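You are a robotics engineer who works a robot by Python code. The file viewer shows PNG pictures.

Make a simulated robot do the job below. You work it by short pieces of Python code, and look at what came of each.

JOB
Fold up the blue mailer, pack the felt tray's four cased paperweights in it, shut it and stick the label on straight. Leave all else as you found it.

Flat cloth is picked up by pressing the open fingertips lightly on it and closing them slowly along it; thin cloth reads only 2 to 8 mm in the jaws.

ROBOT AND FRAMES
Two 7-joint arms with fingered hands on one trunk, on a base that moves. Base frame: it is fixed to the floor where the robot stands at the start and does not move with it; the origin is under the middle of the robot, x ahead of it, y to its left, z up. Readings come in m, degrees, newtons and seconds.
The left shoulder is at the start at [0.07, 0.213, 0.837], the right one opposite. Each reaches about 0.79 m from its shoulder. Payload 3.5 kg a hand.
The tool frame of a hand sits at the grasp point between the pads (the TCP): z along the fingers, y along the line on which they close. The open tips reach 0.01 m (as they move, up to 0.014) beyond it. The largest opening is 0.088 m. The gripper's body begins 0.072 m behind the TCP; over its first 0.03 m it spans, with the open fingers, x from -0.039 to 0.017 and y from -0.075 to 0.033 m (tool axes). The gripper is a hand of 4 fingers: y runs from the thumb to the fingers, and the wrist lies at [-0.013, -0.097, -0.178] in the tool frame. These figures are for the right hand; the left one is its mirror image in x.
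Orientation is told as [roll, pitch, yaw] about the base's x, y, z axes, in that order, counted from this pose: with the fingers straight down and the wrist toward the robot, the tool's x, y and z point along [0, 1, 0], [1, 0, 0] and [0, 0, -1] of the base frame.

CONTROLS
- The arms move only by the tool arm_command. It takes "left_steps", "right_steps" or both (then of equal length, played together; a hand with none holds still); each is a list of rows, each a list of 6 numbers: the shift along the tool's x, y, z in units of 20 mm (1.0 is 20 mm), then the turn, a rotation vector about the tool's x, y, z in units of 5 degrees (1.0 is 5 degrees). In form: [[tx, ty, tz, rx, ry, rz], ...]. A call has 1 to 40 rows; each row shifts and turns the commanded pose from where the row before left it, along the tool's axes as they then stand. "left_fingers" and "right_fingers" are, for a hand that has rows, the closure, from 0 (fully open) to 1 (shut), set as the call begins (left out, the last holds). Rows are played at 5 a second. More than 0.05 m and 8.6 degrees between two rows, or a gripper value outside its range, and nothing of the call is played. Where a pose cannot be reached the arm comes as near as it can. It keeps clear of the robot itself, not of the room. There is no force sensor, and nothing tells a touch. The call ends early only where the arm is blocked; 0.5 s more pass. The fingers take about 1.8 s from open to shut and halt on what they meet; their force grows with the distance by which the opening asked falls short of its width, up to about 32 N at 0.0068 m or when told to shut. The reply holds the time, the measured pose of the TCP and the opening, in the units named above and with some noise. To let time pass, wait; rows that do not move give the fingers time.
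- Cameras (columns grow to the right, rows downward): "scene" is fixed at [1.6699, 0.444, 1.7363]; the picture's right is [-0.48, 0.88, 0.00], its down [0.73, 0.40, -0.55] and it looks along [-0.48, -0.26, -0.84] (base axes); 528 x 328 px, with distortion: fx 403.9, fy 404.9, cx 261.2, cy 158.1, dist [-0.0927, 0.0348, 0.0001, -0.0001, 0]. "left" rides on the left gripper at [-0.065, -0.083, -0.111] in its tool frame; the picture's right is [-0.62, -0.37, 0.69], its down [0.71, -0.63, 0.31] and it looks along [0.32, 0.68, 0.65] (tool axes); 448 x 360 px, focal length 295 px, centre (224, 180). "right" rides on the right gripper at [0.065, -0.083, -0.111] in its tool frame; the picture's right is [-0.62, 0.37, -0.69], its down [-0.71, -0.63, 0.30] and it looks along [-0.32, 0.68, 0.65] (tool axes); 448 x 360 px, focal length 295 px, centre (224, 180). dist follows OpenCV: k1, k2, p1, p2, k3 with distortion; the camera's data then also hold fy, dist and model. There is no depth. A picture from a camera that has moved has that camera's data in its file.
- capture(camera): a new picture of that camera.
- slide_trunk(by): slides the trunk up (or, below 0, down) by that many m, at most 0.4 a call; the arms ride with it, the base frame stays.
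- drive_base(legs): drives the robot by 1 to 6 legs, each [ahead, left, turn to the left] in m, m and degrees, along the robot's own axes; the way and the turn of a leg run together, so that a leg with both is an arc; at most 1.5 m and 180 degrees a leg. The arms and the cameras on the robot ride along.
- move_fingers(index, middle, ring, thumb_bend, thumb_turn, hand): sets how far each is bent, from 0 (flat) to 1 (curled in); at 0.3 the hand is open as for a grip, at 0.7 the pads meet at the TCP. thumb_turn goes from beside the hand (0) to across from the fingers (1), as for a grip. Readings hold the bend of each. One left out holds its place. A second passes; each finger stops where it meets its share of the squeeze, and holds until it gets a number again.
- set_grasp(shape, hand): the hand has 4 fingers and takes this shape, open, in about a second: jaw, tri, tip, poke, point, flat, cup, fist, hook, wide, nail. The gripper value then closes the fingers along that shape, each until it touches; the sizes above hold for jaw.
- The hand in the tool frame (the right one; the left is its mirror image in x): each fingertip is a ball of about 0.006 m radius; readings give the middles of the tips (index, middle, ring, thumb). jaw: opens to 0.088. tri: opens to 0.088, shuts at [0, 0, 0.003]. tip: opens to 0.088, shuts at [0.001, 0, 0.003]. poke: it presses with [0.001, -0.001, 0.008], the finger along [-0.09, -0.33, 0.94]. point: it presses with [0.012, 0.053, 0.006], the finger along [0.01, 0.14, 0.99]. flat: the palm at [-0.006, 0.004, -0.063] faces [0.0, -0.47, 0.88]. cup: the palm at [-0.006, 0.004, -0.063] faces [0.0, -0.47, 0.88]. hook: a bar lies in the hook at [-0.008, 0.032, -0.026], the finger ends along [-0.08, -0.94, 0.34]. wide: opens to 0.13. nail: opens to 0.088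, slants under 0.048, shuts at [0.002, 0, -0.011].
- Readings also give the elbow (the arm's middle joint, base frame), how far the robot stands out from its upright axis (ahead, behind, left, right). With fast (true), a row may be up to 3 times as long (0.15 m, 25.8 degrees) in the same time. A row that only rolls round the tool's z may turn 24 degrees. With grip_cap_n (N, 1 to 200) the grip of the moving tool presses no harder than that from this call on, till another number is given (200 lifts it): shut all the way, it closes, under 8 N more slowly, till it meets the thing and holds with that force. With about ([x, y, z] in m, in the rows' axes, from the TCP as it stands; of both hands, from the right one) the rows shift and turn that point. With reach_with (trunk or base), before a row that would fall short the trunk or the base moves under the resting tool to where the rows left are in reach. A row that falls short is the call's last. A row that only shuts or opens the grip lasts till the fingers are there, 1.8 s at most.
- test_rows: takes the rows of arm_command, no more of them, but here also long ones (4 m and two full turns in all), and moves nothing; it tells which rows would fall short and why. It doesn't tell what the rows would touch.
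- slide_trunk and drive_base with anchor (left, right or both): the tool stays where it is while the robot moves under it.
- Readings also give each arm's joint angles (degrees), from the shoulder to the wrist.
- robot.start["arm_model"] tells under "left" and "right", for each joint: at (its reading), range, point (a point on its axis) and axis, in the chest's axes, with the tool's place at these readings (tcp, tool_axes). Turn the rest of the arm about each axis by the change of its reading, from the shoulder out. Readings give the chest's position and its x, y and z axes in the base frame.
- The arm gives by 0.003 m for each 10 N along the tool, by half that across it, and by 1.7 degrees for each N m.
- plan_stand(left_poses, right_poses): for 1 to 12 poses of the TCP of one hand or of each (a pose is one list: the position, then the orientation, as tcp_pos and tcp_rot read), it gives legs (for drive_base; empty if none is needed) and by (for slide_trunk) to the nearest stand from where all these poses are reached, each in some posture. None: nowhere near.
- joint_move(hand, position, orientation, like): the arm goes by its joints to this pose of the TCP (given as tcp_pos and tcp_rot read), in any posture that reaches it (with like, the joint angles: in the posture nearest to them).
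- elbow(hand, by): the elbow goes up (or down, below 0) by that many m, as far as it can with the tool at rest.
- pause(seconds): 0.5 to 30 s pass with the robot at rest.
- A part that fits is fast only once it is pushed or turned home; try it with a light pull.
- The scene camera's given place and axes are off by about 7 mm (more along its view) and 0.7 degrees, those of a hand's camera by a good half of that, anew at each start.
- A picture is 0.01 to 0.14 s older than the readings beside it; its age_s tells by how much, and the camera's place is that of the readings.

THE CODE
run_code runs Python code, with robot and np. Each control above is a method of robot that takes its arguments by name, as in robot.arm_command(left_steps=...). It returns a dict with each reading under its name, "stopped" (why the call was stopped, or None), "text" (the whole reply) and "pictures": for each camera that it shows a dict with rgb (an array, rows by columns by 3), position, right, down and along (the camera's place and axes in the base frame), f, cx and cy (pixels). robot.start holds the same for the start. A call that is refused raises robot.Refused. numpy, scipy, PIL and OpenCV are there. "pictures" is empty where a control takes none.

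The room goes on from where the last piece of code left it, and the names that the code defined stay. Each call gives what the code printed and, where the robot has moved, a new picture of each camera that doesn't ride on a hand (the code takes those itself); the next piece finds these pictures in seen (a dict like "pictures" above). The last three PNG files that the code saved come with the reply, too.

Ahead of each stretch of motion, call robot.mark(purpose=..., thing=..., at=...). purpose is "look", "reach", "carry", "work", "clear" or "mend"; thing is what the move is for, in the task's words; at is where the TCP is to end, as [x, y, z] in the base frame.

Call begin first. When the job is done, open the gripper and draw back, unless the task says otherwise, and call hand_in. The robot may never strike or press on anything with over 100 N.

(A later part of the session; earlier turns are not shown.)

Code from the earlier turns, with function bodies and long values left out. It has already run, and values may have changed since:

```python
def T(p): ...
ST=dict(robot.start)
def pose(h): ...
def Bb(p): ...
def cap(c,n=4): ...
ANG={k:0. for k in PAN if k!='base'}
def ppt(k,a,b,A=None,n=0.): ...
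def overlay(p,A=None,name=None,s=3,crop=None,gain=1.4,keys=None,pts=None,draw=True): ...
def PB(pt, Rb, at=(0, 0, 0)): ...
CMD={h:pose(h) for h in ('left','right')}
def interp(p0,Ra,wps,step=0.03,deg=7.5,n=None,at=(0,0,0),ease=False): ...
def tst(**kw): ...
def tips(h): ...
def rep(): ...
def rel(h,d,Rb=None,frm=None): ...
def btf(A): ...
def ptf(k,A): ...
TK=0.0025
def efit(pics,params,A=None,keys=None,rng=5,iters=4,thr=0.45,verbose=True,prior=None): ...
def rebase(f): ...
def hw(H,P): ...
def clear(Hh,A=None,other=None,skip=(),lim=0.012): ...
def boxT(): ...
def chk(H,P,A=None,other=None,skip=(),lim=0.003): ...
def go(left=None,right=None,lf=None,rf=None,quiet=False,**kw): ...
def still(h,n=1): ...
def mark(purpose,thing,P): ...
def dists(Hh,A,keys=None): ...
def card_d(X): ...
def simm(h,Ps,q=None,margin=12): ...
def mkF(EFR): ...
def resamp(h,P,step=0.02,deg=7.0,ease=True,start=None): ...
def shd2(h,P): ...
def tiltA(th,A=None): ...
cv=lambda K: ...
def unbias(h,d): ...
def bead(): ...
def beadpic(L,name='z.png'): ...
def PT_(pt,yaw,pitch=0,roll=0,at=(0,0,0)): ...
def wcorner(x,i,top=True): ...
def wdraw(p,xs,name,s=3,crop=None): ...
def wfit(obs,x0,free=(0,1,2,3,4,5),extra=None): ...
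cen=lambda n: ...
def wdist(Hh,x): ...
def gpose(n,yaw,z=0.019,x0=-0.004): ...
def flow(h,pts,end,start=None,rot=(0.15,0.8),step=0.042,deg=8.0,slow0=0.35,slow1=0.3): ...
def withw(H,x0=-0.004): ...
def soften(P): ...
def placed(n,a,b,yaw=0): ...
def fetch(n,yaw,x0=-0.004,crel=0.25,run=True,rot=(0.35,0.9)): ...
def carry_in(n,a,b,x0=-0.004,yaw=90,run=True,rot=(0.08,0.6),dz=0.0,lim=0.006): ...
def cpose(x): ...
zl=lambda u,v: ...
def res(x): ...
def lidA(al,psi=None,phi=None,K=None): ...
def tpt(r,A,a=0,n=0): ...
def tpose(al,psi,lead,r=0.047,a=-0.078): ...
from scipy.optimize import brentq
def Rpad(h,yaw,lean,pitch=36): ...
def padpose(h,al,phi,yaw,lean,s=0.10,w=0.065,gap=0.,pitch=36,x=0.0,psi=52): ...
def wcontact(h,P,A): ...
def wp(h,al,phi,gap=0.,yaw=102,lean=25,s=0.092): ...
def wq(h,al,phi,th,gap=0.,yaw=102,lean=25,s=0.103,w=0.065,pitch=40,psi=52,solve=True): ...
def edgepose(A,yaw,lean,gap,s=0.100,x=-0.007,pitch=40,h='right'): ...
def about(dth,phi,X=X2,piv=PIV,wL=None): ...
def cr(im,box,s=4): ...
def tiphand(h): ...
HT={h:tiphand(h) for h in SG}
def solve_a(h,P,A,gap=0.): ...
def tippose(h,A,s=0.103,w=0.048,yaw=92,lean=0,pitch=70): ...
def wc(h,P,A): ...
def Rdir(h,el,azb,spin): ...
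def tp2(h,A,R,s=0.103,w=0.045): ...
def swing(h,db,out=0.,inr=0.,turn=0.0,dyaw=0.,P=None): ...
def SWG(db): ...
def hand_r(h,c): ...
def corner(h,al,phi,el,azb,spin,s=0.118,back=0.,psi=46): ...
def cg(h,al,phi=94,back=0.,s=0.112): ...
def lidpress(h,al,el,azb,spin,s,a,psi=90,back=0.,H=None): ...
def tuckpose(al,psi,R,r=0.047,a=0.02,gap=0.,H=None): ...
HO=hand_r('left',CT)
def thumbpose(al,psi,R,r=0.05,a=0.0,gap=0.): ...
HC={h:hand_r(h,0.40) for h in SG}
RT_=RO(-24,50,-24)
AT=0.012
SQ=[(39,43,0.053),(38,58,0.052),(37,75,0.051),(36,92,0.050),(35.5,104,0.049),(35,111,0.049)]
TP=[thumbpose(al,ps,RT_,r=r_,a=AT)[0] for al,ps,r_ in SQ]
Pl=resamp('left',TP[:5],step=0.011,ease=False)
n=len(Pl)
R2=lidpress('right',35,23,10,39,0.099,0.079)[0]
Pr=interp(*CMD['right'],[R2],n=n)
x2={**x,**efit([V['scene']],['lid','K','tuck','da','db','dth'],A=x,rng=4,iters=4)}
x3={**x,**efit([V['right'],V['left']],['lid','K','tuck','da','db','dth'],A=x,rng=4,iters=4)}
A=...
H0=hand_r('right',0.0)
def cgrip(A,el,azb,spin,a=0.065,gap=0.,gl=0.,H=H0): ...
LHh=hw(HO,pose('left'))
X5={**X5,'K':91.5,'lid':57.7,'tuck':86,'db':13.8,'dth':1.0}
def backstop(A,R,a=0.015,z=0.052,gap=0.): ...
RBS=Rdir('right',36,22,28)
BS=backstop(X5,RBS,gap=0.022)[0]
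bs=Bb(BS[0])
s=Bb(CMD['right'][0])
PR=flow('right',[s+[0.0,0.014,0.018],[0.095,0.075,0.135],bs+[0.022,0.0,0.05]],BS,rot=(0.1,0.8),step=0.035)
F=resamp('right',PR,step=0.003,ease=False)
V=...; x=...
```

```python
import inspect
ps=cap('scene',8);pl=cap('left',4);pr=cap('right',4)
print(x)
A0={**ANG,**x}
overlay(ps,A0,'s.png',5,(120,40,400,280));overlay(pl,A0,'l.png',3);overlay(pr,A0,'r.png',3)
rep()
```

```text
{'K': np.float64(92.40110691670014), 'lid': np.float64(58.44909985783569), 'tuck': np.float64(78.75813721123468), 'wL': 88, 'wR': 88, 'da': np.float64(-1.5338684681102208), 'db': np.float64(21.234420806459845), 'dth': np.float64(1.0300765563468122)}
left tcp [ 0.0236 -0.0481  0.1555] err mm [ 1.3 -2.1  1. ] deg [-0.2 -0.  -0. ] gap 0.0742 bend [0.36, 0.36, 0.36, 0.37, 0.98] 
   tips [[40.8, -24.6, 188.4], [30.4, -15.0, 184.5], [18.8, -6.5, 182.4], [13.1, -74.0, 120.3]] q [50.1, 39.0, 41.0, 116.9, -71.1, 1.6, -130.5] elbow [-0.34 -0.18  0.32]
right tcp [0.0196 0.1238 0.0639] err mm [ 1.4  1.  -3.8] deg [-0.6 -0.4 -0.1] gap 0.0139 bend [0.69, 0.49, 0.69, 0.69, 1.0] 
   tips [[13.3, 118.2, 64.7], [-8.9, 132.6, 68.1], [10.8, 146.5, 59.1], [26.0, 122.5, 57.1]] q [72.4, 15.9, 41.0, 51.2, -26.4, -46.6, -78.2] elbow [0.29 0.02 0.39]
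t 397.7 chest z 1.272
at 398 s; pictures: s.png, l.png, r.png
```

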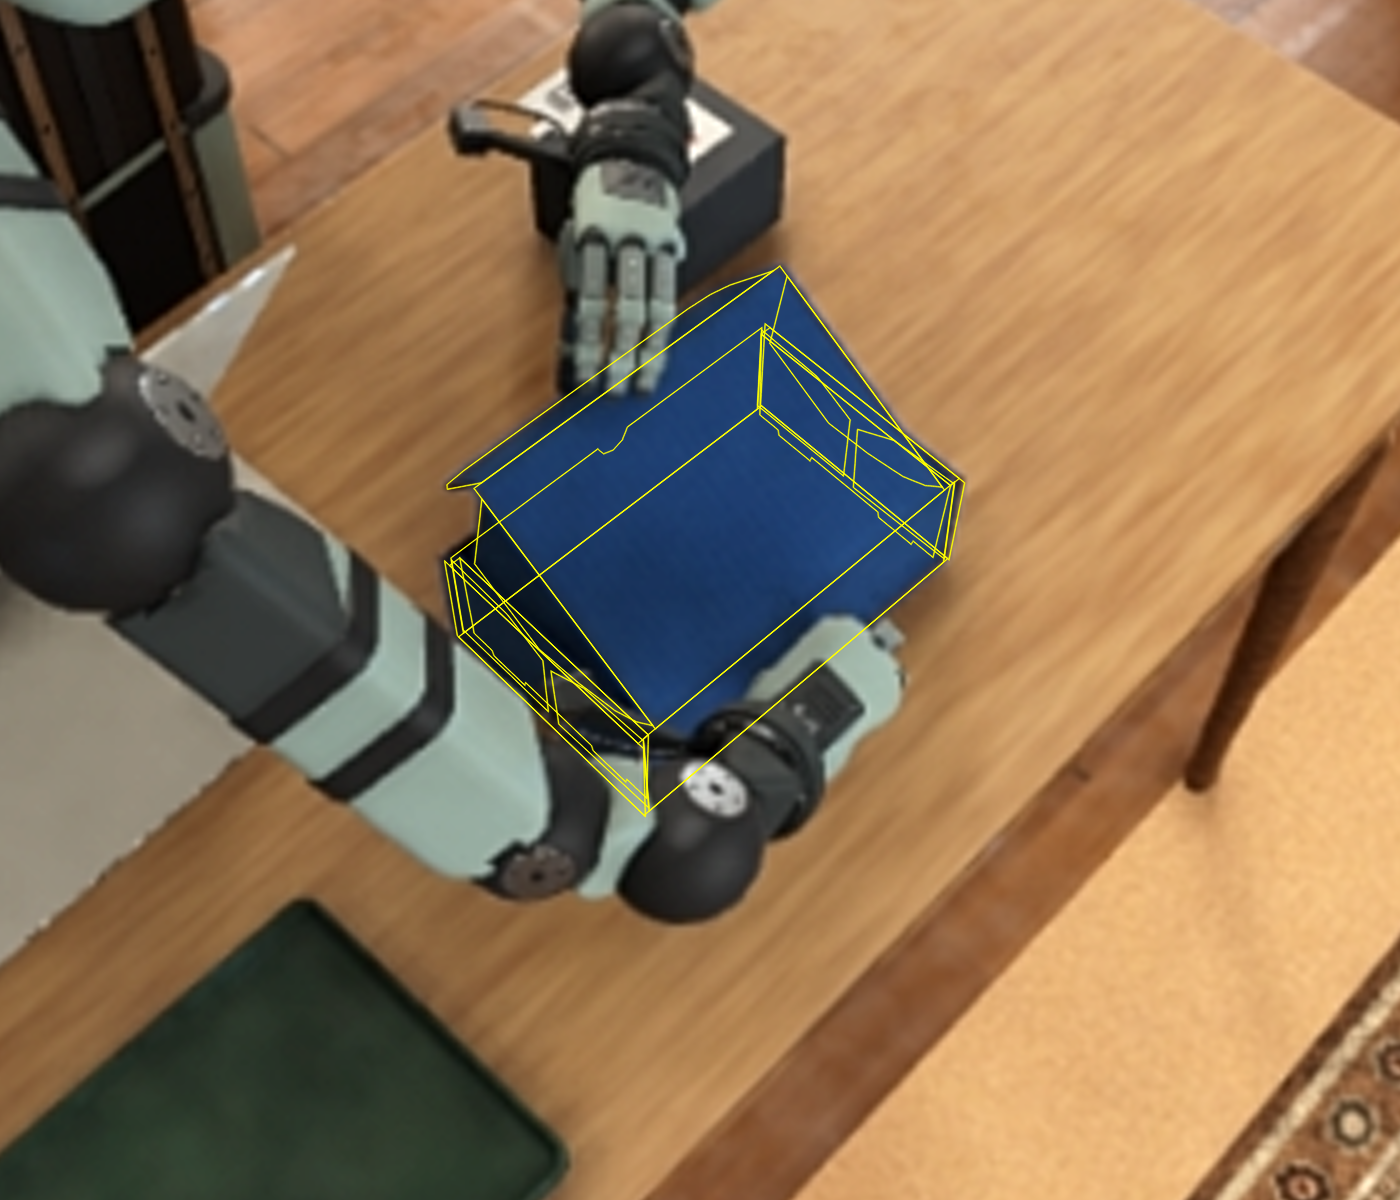

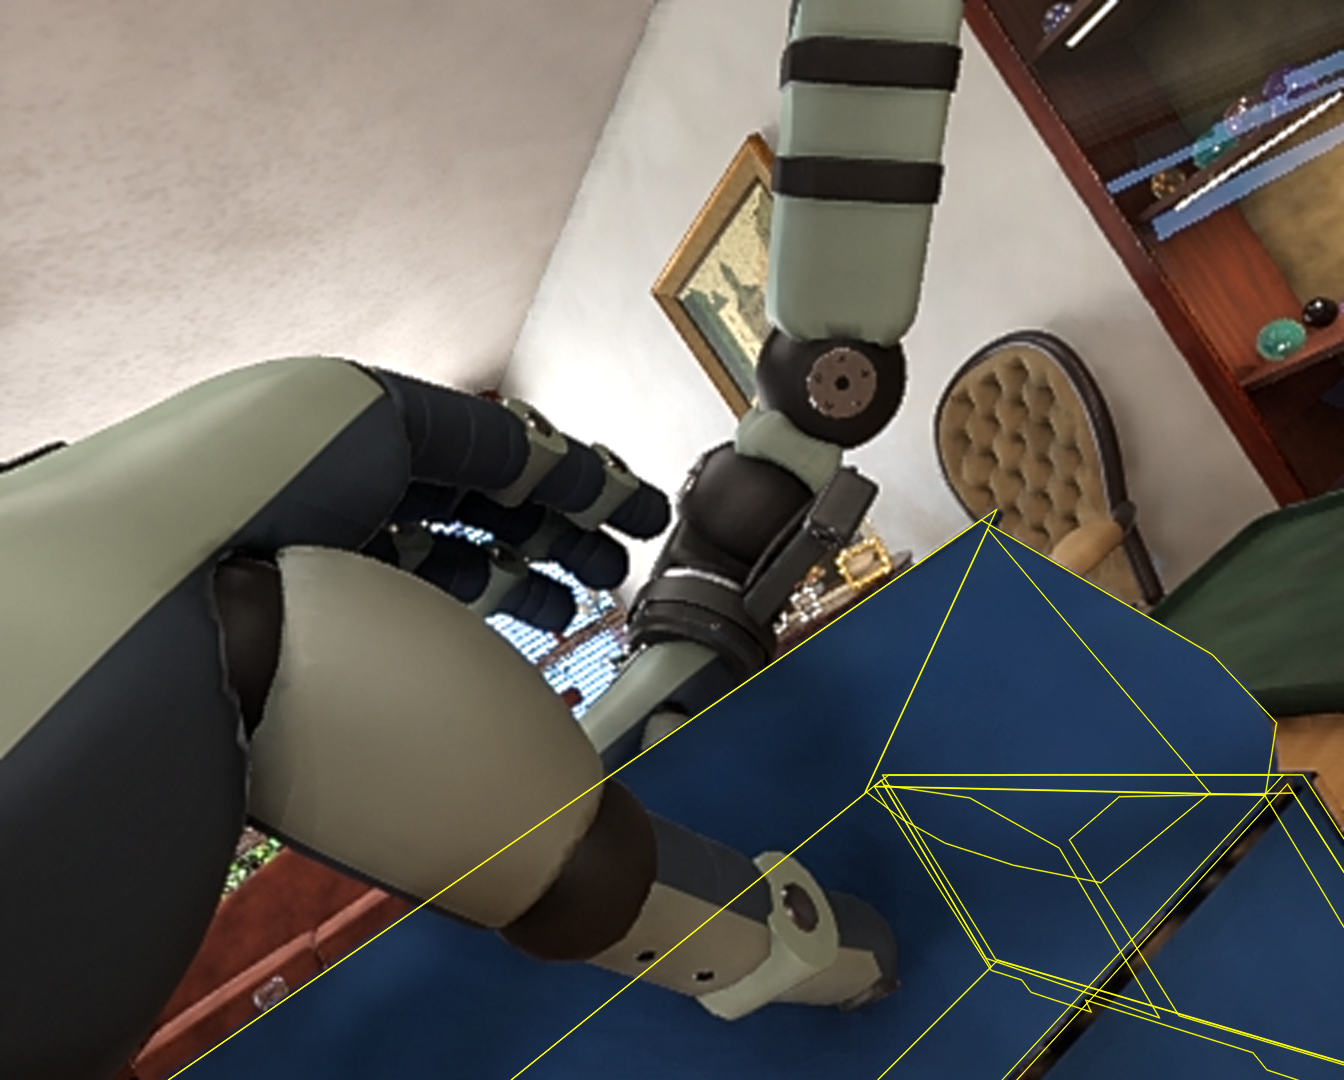

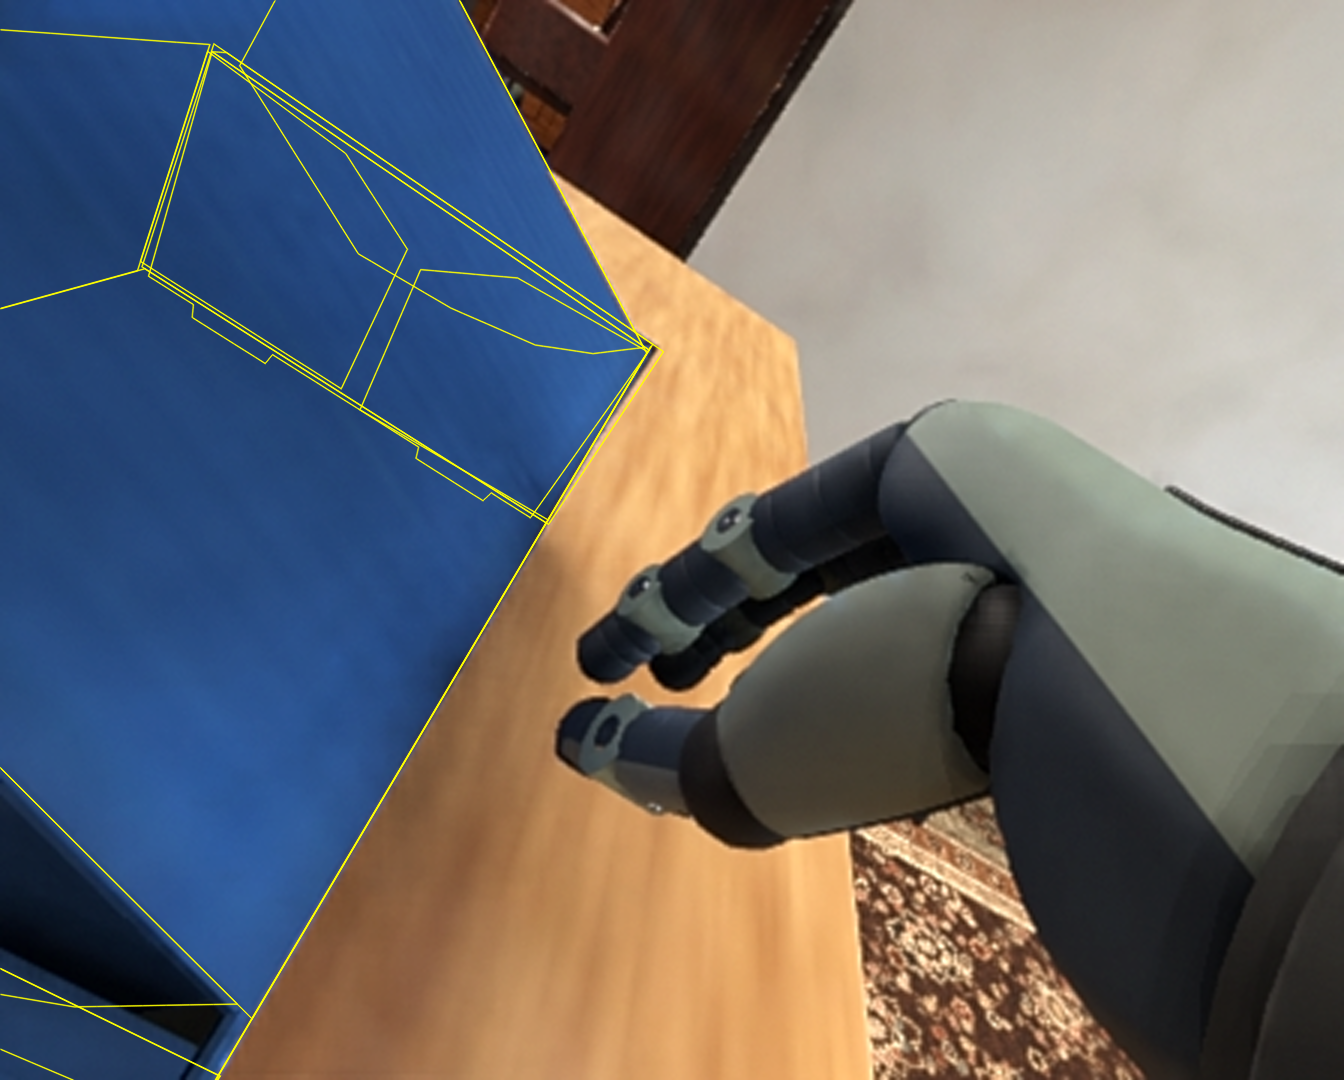

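```python
rebase({k:x[k] for k in ('da','db','dth')})
ANG.update({'K':float(x['K']),'lid':float(x['lid']),'tuck':float(x['tuck']),'wL':88,'wR':88})
x={}
f=efit([ps,pl,pr],['K','lid','tuck','da','db','dth'],rng=3)
rep()
print(boxT())
for al in (29,31,33,26,24,22,20,18):
    for psi in (79,90,95,100,105,110,115):
        A={**ANG,**lidA(al,psi,88)}
        tp=ppt('tuck',0,0.3695,A,0);hg=ppt('lid',0,0.3005,A,0)
        print(al,psi,'tip',(tp[1:]*1e3).round(1),'hinge',(hg[1:]*1e3).round(1),end=' | ')
    print()
print(ppt('F',0,-0.151,ANG,0),ppt('F',0,-0.151,ANG,TK))
```

```text
{'K': (92.4, 0.1), 'lid': (58.4, 0.1), 'tuck': (78.8, 0.3), 'da': (0.1, 0.2), 'db': (0.1, 0.1), 'dth': (-0.0, 0.0)} n [278, 37, 184] med 0.46
left tcp [ 0.0239 -0.0698  0.1555] err mm [ 1.2 -2.2  1. ] deg [-0.2 -0.  -0. ] gap 0.0742 bend [0.36, 0.36, 0.36, 0.37, 0.98] 
   tips [[41.5, -46.6, 188.4], [31.3, -36.8, 184.5], [19.8, -28.1, 182.4], [12.9, -95.5, 120.3]] q [50.1, 39.0, 41.0, 116.9, -71.1, 1.6, -130.5] elbow [-0.34 -0.19  0.32]
right tcp [0.023  0.1022 0.0639] err mm [ 1.4  0.9 -3.8] deg [-0.6 -0.4 -0.1] gap 0.0139 bend [0.69, 0.49, 0.69, 0.69, 1.0] 
   tips [[16.5, 96.7, 64.7], [-5.4, 111.4, 68.1], [14.6, 125.0, 59.1], [29.4, 100.8, 57.1]] q [72.4, 15.9, 41.0, 51.2, -26.4, -46.6, -78.2] elbow [ 0.29 -0.01  0.39]
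t 397.7 chest z 1.272
(np.float64(0.5991), np.float64(0.3921), np.float64(-2.9))
29 79 tip [-102.3   95.8] hinge [-57.9 148.7] | 29 90 tip [-91.3  88.3] hinge [-57.9 148.7] | 29 95 tip [-86.   85.6] hinge [-57.9 148.7] | 29 100 tip [-80.4  83.4] hinge [-57.9 148.7] | 29 105 tip [-74.6  81.7] hinge [-57.9 148.7] | 29 110 tip [-68.7  80.5] hinge [-57.9 148.7] | 29 115 tip [-62.7  79.8] hinge [-57.9 148.7] | 
31 79 tip [-101.5  101.9] hinge [-55.3 153.2] | 31 90 tip [-90.8  94. ] hinge [-55.3 153.2] | 31 95 tip [-85.5  91.2] hinge [-55.3 153.2] | 31 100 tip [-80.   88.8] hinge [-55.3 153.2] | 31 105 tip [-74.3  86.9] hinge [-55.3 153.2] | 31 110 tip [-68.5  85.5] hinge [-55.3 153.2] | 31 115 tip [-62.5  84.6] hinge [-55.3 153.2] | 
33 79 tip [-100.5  108. ] hinge [-52.5 157.6] | 33 90 tip [-90.1  99.7] hinge [-52.5 157.6] | 33 95 tip [-84.9  96.7] hinge [-52.5 157.6] | 33 100 tip [-79.5  94.1] hinge [-52.5 157.6] | 33 105 tip [-73.8  92. ] hinge [-52.5 157.6] | 33 110 tip [-68.   90.4] hinge [-52.5 157.6] | 33 115 tip [-62.1  89.3] hinge [-52.5 157.6] | 
26 79 tip [-103.    86.6] hinge [-61.5 141.7] | 26 90 tip [-91.8  79.7] hinge [-61.5 141.7] | 26 95 tip [-86.2  77.3] hinge [-61.5 141.7] | 26 100 tip [-80.5  75.4] hinge [-61.5 141.7] | 26 105 tip [-74.7  74. ] hinge [-61.5 141.7] | 26 110 tip [-68.7  73.1] hinge [-61.5 141.7] | 26 115 tip [-62.7  72.7] hinge [-61.5 141.7] | 
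24 79 tip [-103.3   80.5] hinge [-63.7 137. ] | 24 90 tip [-91.8  74. ] hinge [-63.7 137. ] | 24 95 tip [-86.2  71.8] hinge [-63.7 137. ] | 24 100 tip [-80.4  70. ] hinge [-63.7 137. ] | 24 105 tip [-74.5  68.8] hinge [-63.7 137. ] | 24 110 tip [-68.5  68.2] hinge [-63.7 137. ] | 24 115 tip [-62.5  68. ] hinge [-63.7 137. ] | 
22 79 tip [-103.3   74.3] hinge [-65.8 132.2] | 22 90 tip [-91.6  68.2] hinge [-65.8 132.2] | 22 95 tip [-85.9  66.2] hinge [-65.8 132.2] | 22 100 tip [-80.1  64.7] hinge [-65.8 132.2] | 22 105 tip [-74.2  63.7] hinge [-65.8 132.2] | 22 110 tip [-68.2  63.2] hinge [-65.8 132.2] | 22 115 tip [-62.1  63.3] hinge [-65.8 132.2] | 
20 79 tip [-103.2   68.2] hinge [-67.6 127.3] | 20 90 tip [-91.2  62.5] hinge [-67.6 127.3] | 20 95 tip [-85.5  60.7] hinge [-67.6 127.3] | 20 100 tip [-79.6  59.4] hinge [-67.6 127.3] | 20 105 tip [-73.6  58.6] hinge [-67.6 127.3] | 20 110 tip [-67.6  58.3] hinge [-67.6 127.3] | 20 115 tip [-61.6  58.6] hinge [-67.6 127.3] | 
18 79 tip [-102.8   62. ] hinge [-69.3 122.4] | 18 90 tip [-90.6  56.8] hinge [-69.3 122.4] | 18 95 tip [-84.8  55.2] hinge [-69.3 122.4] | 18 100 tip [-78.9  54.1] hinge [-69.3 122.4] | 18 105 tip [-72.9  53.5] hinge [-69.3 122.4] | 18 110 tip [-66.9  53.4] hinge [-69.3 122.4] | 18 115 tip [-60.9  53.9] hinge [-69.3 122.4] | 
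[ 0.      -0.076    0.07625] [ 0.      -0.0735   0.07625]
at 398 s; pictures: none, as the robot has not moved
```

```python
Rt,tt=ptf('tuck',ANG);tb=tips('left')[3];print('thumb in tuck frame',(Rt.T@(tb-tt)-[0,0.3005,0]).round(4))
PBk,dd=backstop({},RBS,a=0.016,z=0.056,gap=0.);print(Bb(PBk[0]).round(4),dd,'cmd',Bb(CMD['right'][0]).round(4))
AT=0.013
way=[(29.2,79),(30,86),(31,93),(31.5,100),(31.5,106),(31,109)]
for al,psi in way:
    P,A=thumbpose(al,psi,RT_,r=0.047,a=AT)
    print(al,psi,Bb(P[0]).round(4),clear(hw(HO,P),A,lim=0.012))
print(Bb(CMD['left'][0]).round(4))
for al,psi in [(28,109),(25,108),(22,107),(20,106)]:
    P,A=thumbpose(al,psi,RT_,r=0.047,a=AT)
    print(al,psi,Bb(P[0]).round(4),clear(hw(HO,P),A,lim=0.012))
    print(simm('left',[P])[0][:2])
```

```text
thumb in tuck frame [ 0.0129  0.0463 -0.0089]
[0.0197 0.0857 0.0582] {'index': 0.0, 'middle': 12.1, 'ring': 26.7, 'thumb': 3.0, 'thenar': 15.1, 'palm': 45.5, 'wrist': 51.7, 'cam': 71.0} cmd [0.0216 0.1012 0.0677]
29.2 79 [ 0.0234 -0.0688  0.1523] {'thumb-tuck': -0.0}
30 86 [ 0.0234 -0.0642  0.1504] {'thumb-tuck': 0.0}
31 93 [ 0.0234 -0.0591  0.1495] {'thumb-tuck': -0.0}
31.5 100 [ 0.0234 -0.0539  0.1476] {'thumb-tuck': -0.1}
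31.5 106 [ 0.0234 -0.0495  0.1453] {'thumb-tuck': -0.1}
31 109 [ 0.0234 -0.0475  0.1431] {'thumb-tuck': -0.2}
[ 0.0227 -0.0677  0.1545]
28 109 [ 0.0234 -0.049   0.1354] {'thumb-tuck': -0.2}
(np.float64(7.497278676156069e-06), array([  49.26760008,   36.76875409,   43.24341624,  109.62731883,  -70.64759692,    2.32049318, -125.02269103]))
25 108 [ 0.0234 -0.0509  0.1279] {'thumb-F': 11.1, 'thumb-tuck': -0.2}
(np.float64(9.76921462573901e-06), array([  48.12159571,   36.19749052,   43.37658189,  107.82937627,  -71.07703217,    1.71975968, -124.45243179]))
22 107 [ 0.0234 -0.0524  0.1203] {'thumb-F': 3.5, 'thumb-tuck': -0.3}
(np.float64(1.3492306176162125e-05), array([  46.99535589,   35.59288427,   43.55403471,  105.91021353,  -71.46679116,    1.14648235, -123.75893492]))
20 106 [ 0.0234 -0.0535  0.1153] {'thumb-F': -1.4, 'thumb-tuck': -0.3}
(np.float64(1.691946580840399e-05), array([  46.236491  ,   35.18555276,   43.68045247,  104.61123212,  -71.72612362,    0.76822603, -123.28429807]))
at 398 s; pictures: none, as the robot has not moved
```

```python
P0,_=thumbpose(29.2,78.8,RT_,r=0.047,a=AT);OFF=CMD['left'][0]-P0[0]
def TP(al,psi,r=0.047): 
    P,A=thumbpose(al,psi,RT_,r=r,a=AT);return (P[0]+OFF,P[1])
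PRg=rel('right',[-0.001,-0.016,-0.006])
PR=interp(*CMD['right'],[PRg],n=3,ease=True)
print([ (round(s[0],4),round(s[2],3)) for s in simm('right',PR)],[round(float(card_d(T(p+R@[0.071,-0.094,-0.123])[None])[0]),3) for p,R in PR])
PL=still('left',3)+[TP(29.7,83),TP(30.3,88),TP(31,94),TP(31.5,100)]
mark('work','the mailer tuck flap (bend it in, other hand as backstop)',PL)
go(left=PL,right=PR)
ps=cap('scene',6);pl=cap('left',4);pr=cap('right',4)
x=efit([ps,pl,pr],['K','lid','tuck','da','db','dth'],A={'lid':57,'tuck':98},rng=7,iters=6)
print('alpha',180-x['K']-x['lid'])
overlay(ps,x,'s.png',5,(120,40,400,280));overlay(pl,x,'l.png',3);overlay(pr,x,'r.png',3)
```

```text
[(np.float64(0.0001), np.float64(0.11)), (np.float64(0.0001), np.float64(0.111)), (np.float64(0.0001), np.float64(0.111))] [0.223, 0.219, 0.215]
left tcp [ 0.0224 -0.0548  0.1488] err mm [-0.3 -2.1 -0.9] deg [-0.2 -0.   0.1] gap 0.0751 bend [0.36, 0.36, 0.36, 0.36, 0.98] 
   tips [[39.5, -31.2, 181.7], [29.1, -21.6, 177.8], [17.5, -13.2, 175.7], [12.6, -80.7, 113.3]] q [50.3, 38.0, 42.3, 114.3, -70.8, 3.1, -128.1] elbow [-0.34 -0.19  0.32]
right tcp [0.0224 0.087  0.0605] err mm [ 1.9  1.8 -1.2] deg [-0.2 -0.1 -0. ] gap 0.0032 bend [0.69, 0.69, 0.69, 0.68, 1.0] 
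   tips [[15.7, 82.3, 61.3], [14.0, 95.2, 57.5], [14.4, 109.9, 55.3], [28.8, 86.2, 56.1]] q [73.4, 16.9, 39.0, 56.3, -27.3, -42.6, -79.5] elbow [ 0.3  -0.01  0.39]
t 400.3 chest z 1.272
{'K': (90.6, 0.2), 'lid': (59.6, 0.2), 'tuck': (92.2, 0.6), 'da': (-0.3, 0.2), 'db': (-0.3, 0.2), 'dth': (0.1, 0.0)} n [326, 65, 110] med 0.49
alpha 29.81720797238345
at 400 s; pictures: scene, s.png, l.png, r.png
```

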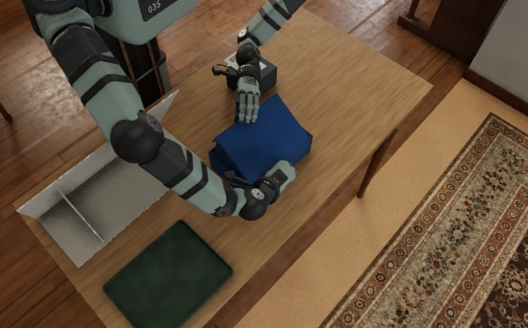

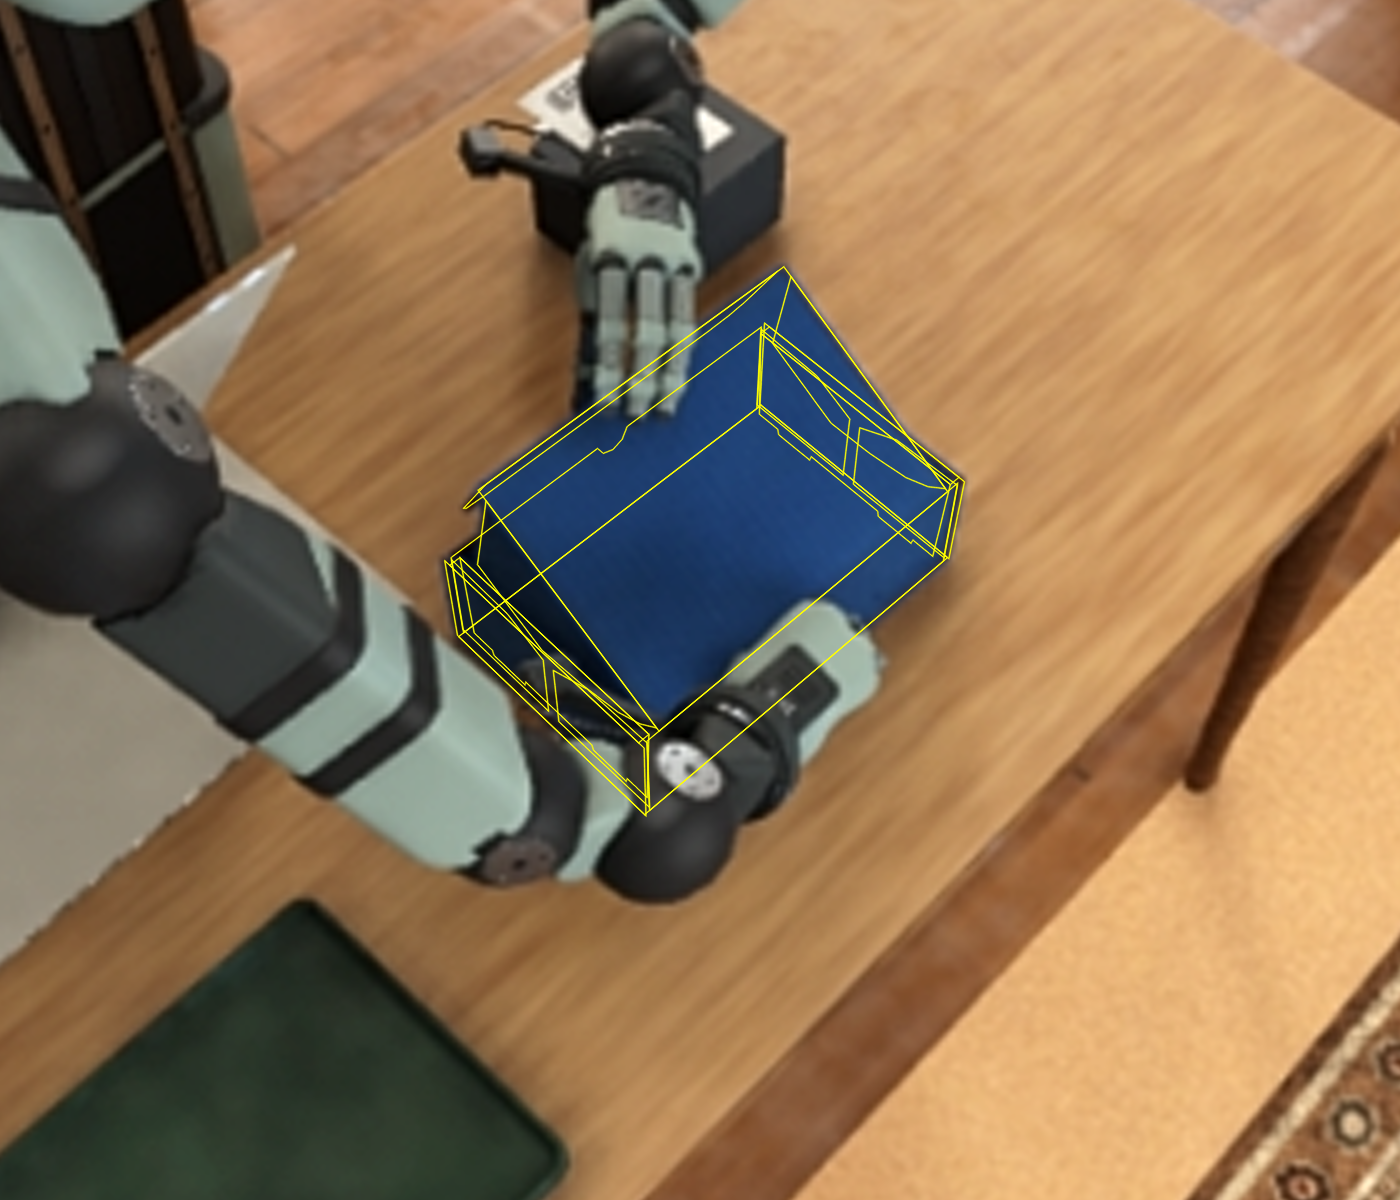

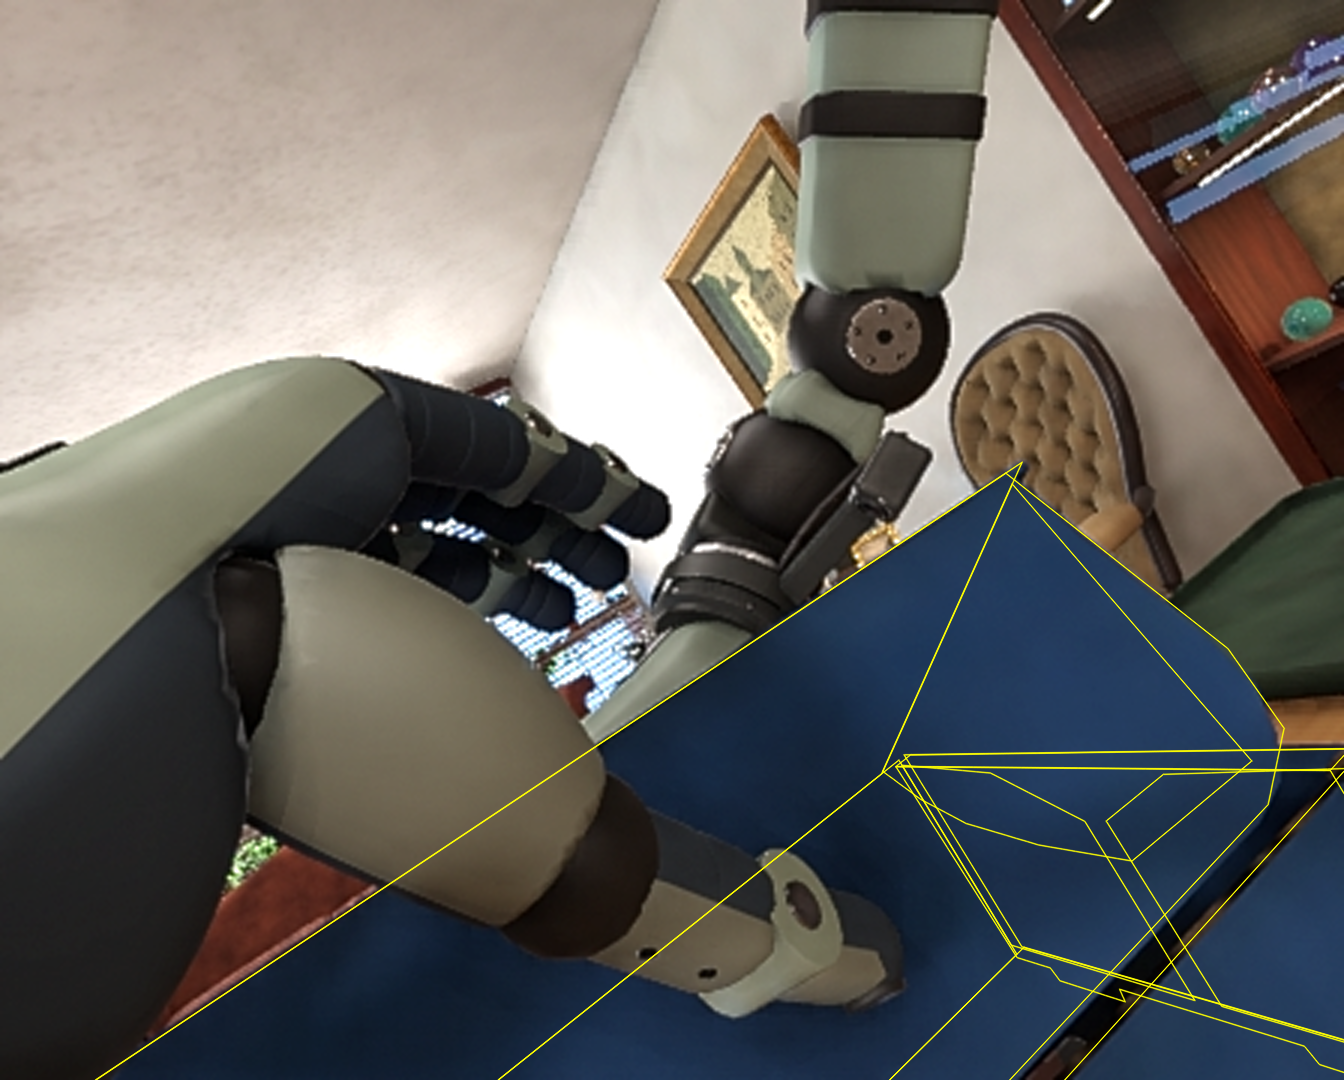

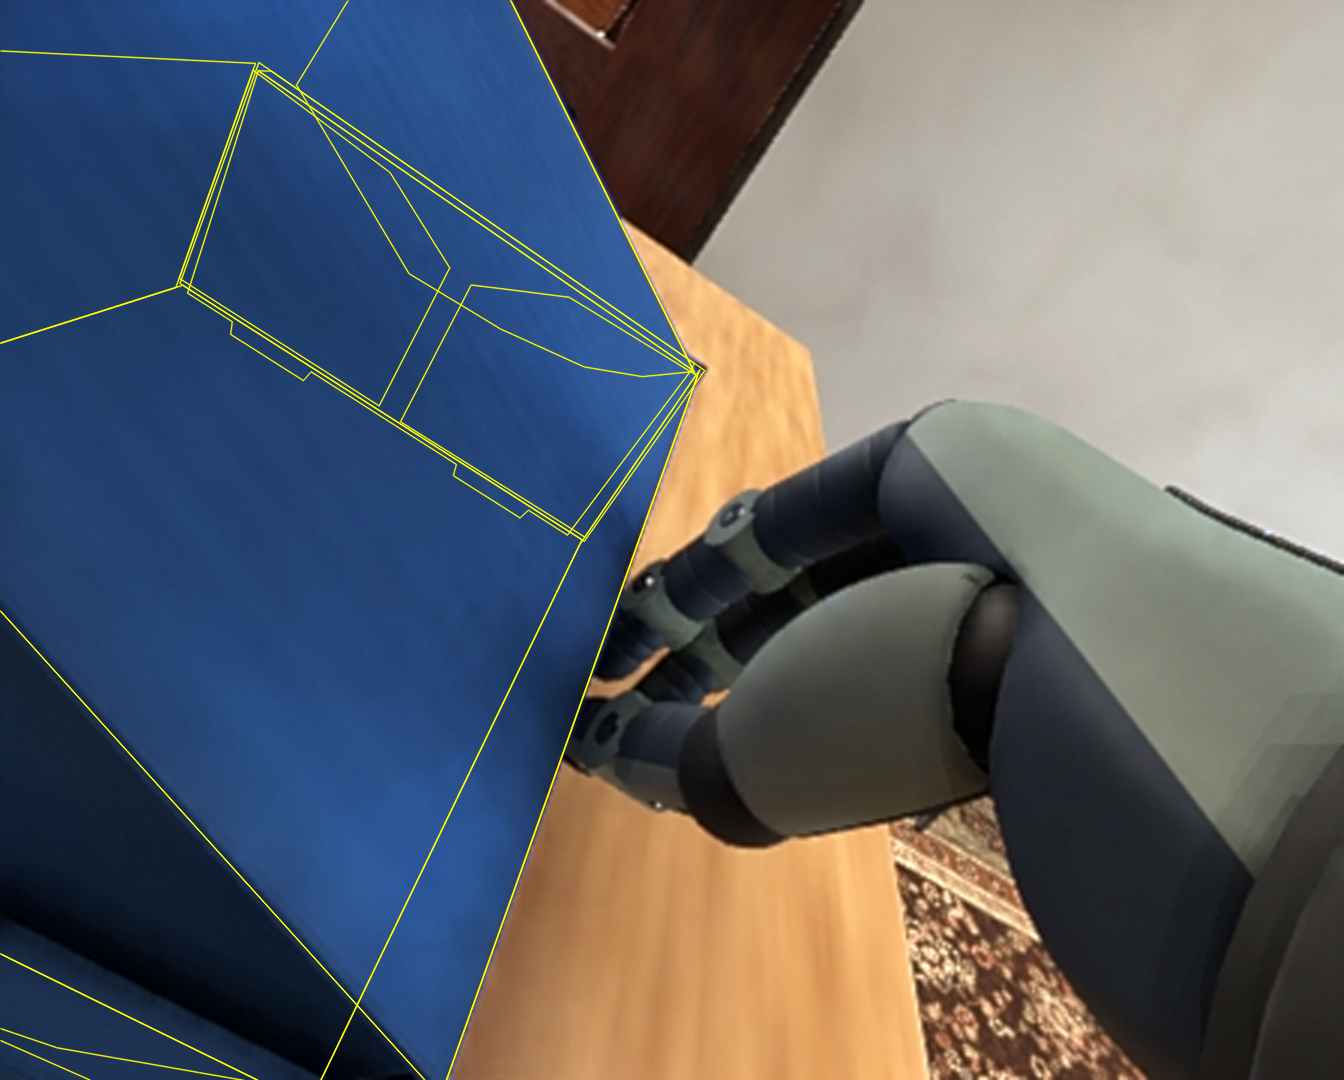

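```python
def tipinfo(x):
    A={**ANG,**x};tp=ppt('tuck',0,0.3695,A,0);hg=ppt('lid',0,0.3005,A,0);fw=ppt('F',0,-0.151,A,0)
    Rt,tt=ptf('tuck',A);tb=tips('left')[3]
    print('alpha',round(180-A['K']-A['lid'],1),'tip',(tp*1e3).round(1),'hinge',(hg*1e3).round(1),'F top',(fw*1e3).round(1),'thumb in tuck',((Rt.T@(tb-tt)-[0,0.3005,0])*1e3).round(1))
tipinfo(x)
PL=interp(*CMD['left'],[rel('left',[0,0.0125,-0.002])],n=3,ease=True)
mark('work','the mailer tuck flap (bend it in behind the front wall)',PL)
go(left=PL)
ps=cap('scene',6);pl=cap('left',4);pr=cap('right',4)
x=efit([ps,pl,pr],['K','lid','tuck','da','db','dth'],A={'K':90.5,'lid':59,'tuck':106},rng=7,iters=6)
tipinfo(x)
overlay(ps,x,'s.png',5,(120,40,400,280));overlay(pl,x,'l.png',3);overlay(pl,x,'l2.png',3,draw=False,gain=2.2)
```

```text
alpha 29.8 tip [ -0.1 -86.8  89.5] hinge [ -0.2 -54.8 150.6] F top [ -0.2 -76.3  76.2] thumb in tuck [12.7 45.1 -4.4]
left tcp [ 0.0224 -0.0428  0.1484] err mm [-0.2 -2.7  0.7] deg [-0.3 -0.2 -0. ] gap 0.0716 bend [0.36, 0.36, 0.36, 0.39, 0.98] 
   tips [[39.5, -19.2, 181.3], [29.1, -9.6, 177.4], [17.5, -1.2, 175.2], [12.2, -66.2, 114.4]] q [51.5, 37.5, 43.1, 112.4, -69.8, 3.7, -125.4] elbow [-0.34 -0.19  0.32]
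right tcp [0.0222 0.0869 0.0602] err mm [ 1.7  1.7 -1.5] deg [-0.1  0.  -0.3] gap 0.0025 bend [0.68, 0.69, 0.69, 0.68, 1.0] 
   tips [[14.4, 81.7, 60.9], [13.8, 95.1, 57.2], [14.3, 109.8, 55.0], [28.6, 86.2, 55.8]] q [73.4, 16.8, 39.0, 56.3, -27.3, -42.6, -79.5] elbow [ 0.3  -0.01  0.39]
t 401.5 chest z 1.272
{'K': (90.9, 0.3), 'lid': (57.2, 0.3), 'tuck': (108.6, 0.5), 'da': (-0.1, 0.2), 'db': (0.8, 0.3), 'dth': (0.2, 0.0)} n [332, 57, 104] med 0.5
alpha 31.9 tip [  0.2 -67.2  88.1] hinge [  0.1 -51.2 155.2] F top [  0.2 -75.2  76.2] thumb in tuck [12.  43.2 -4. ]
at 401 s; pictures: scene, s.png, l.png, l2.png
```

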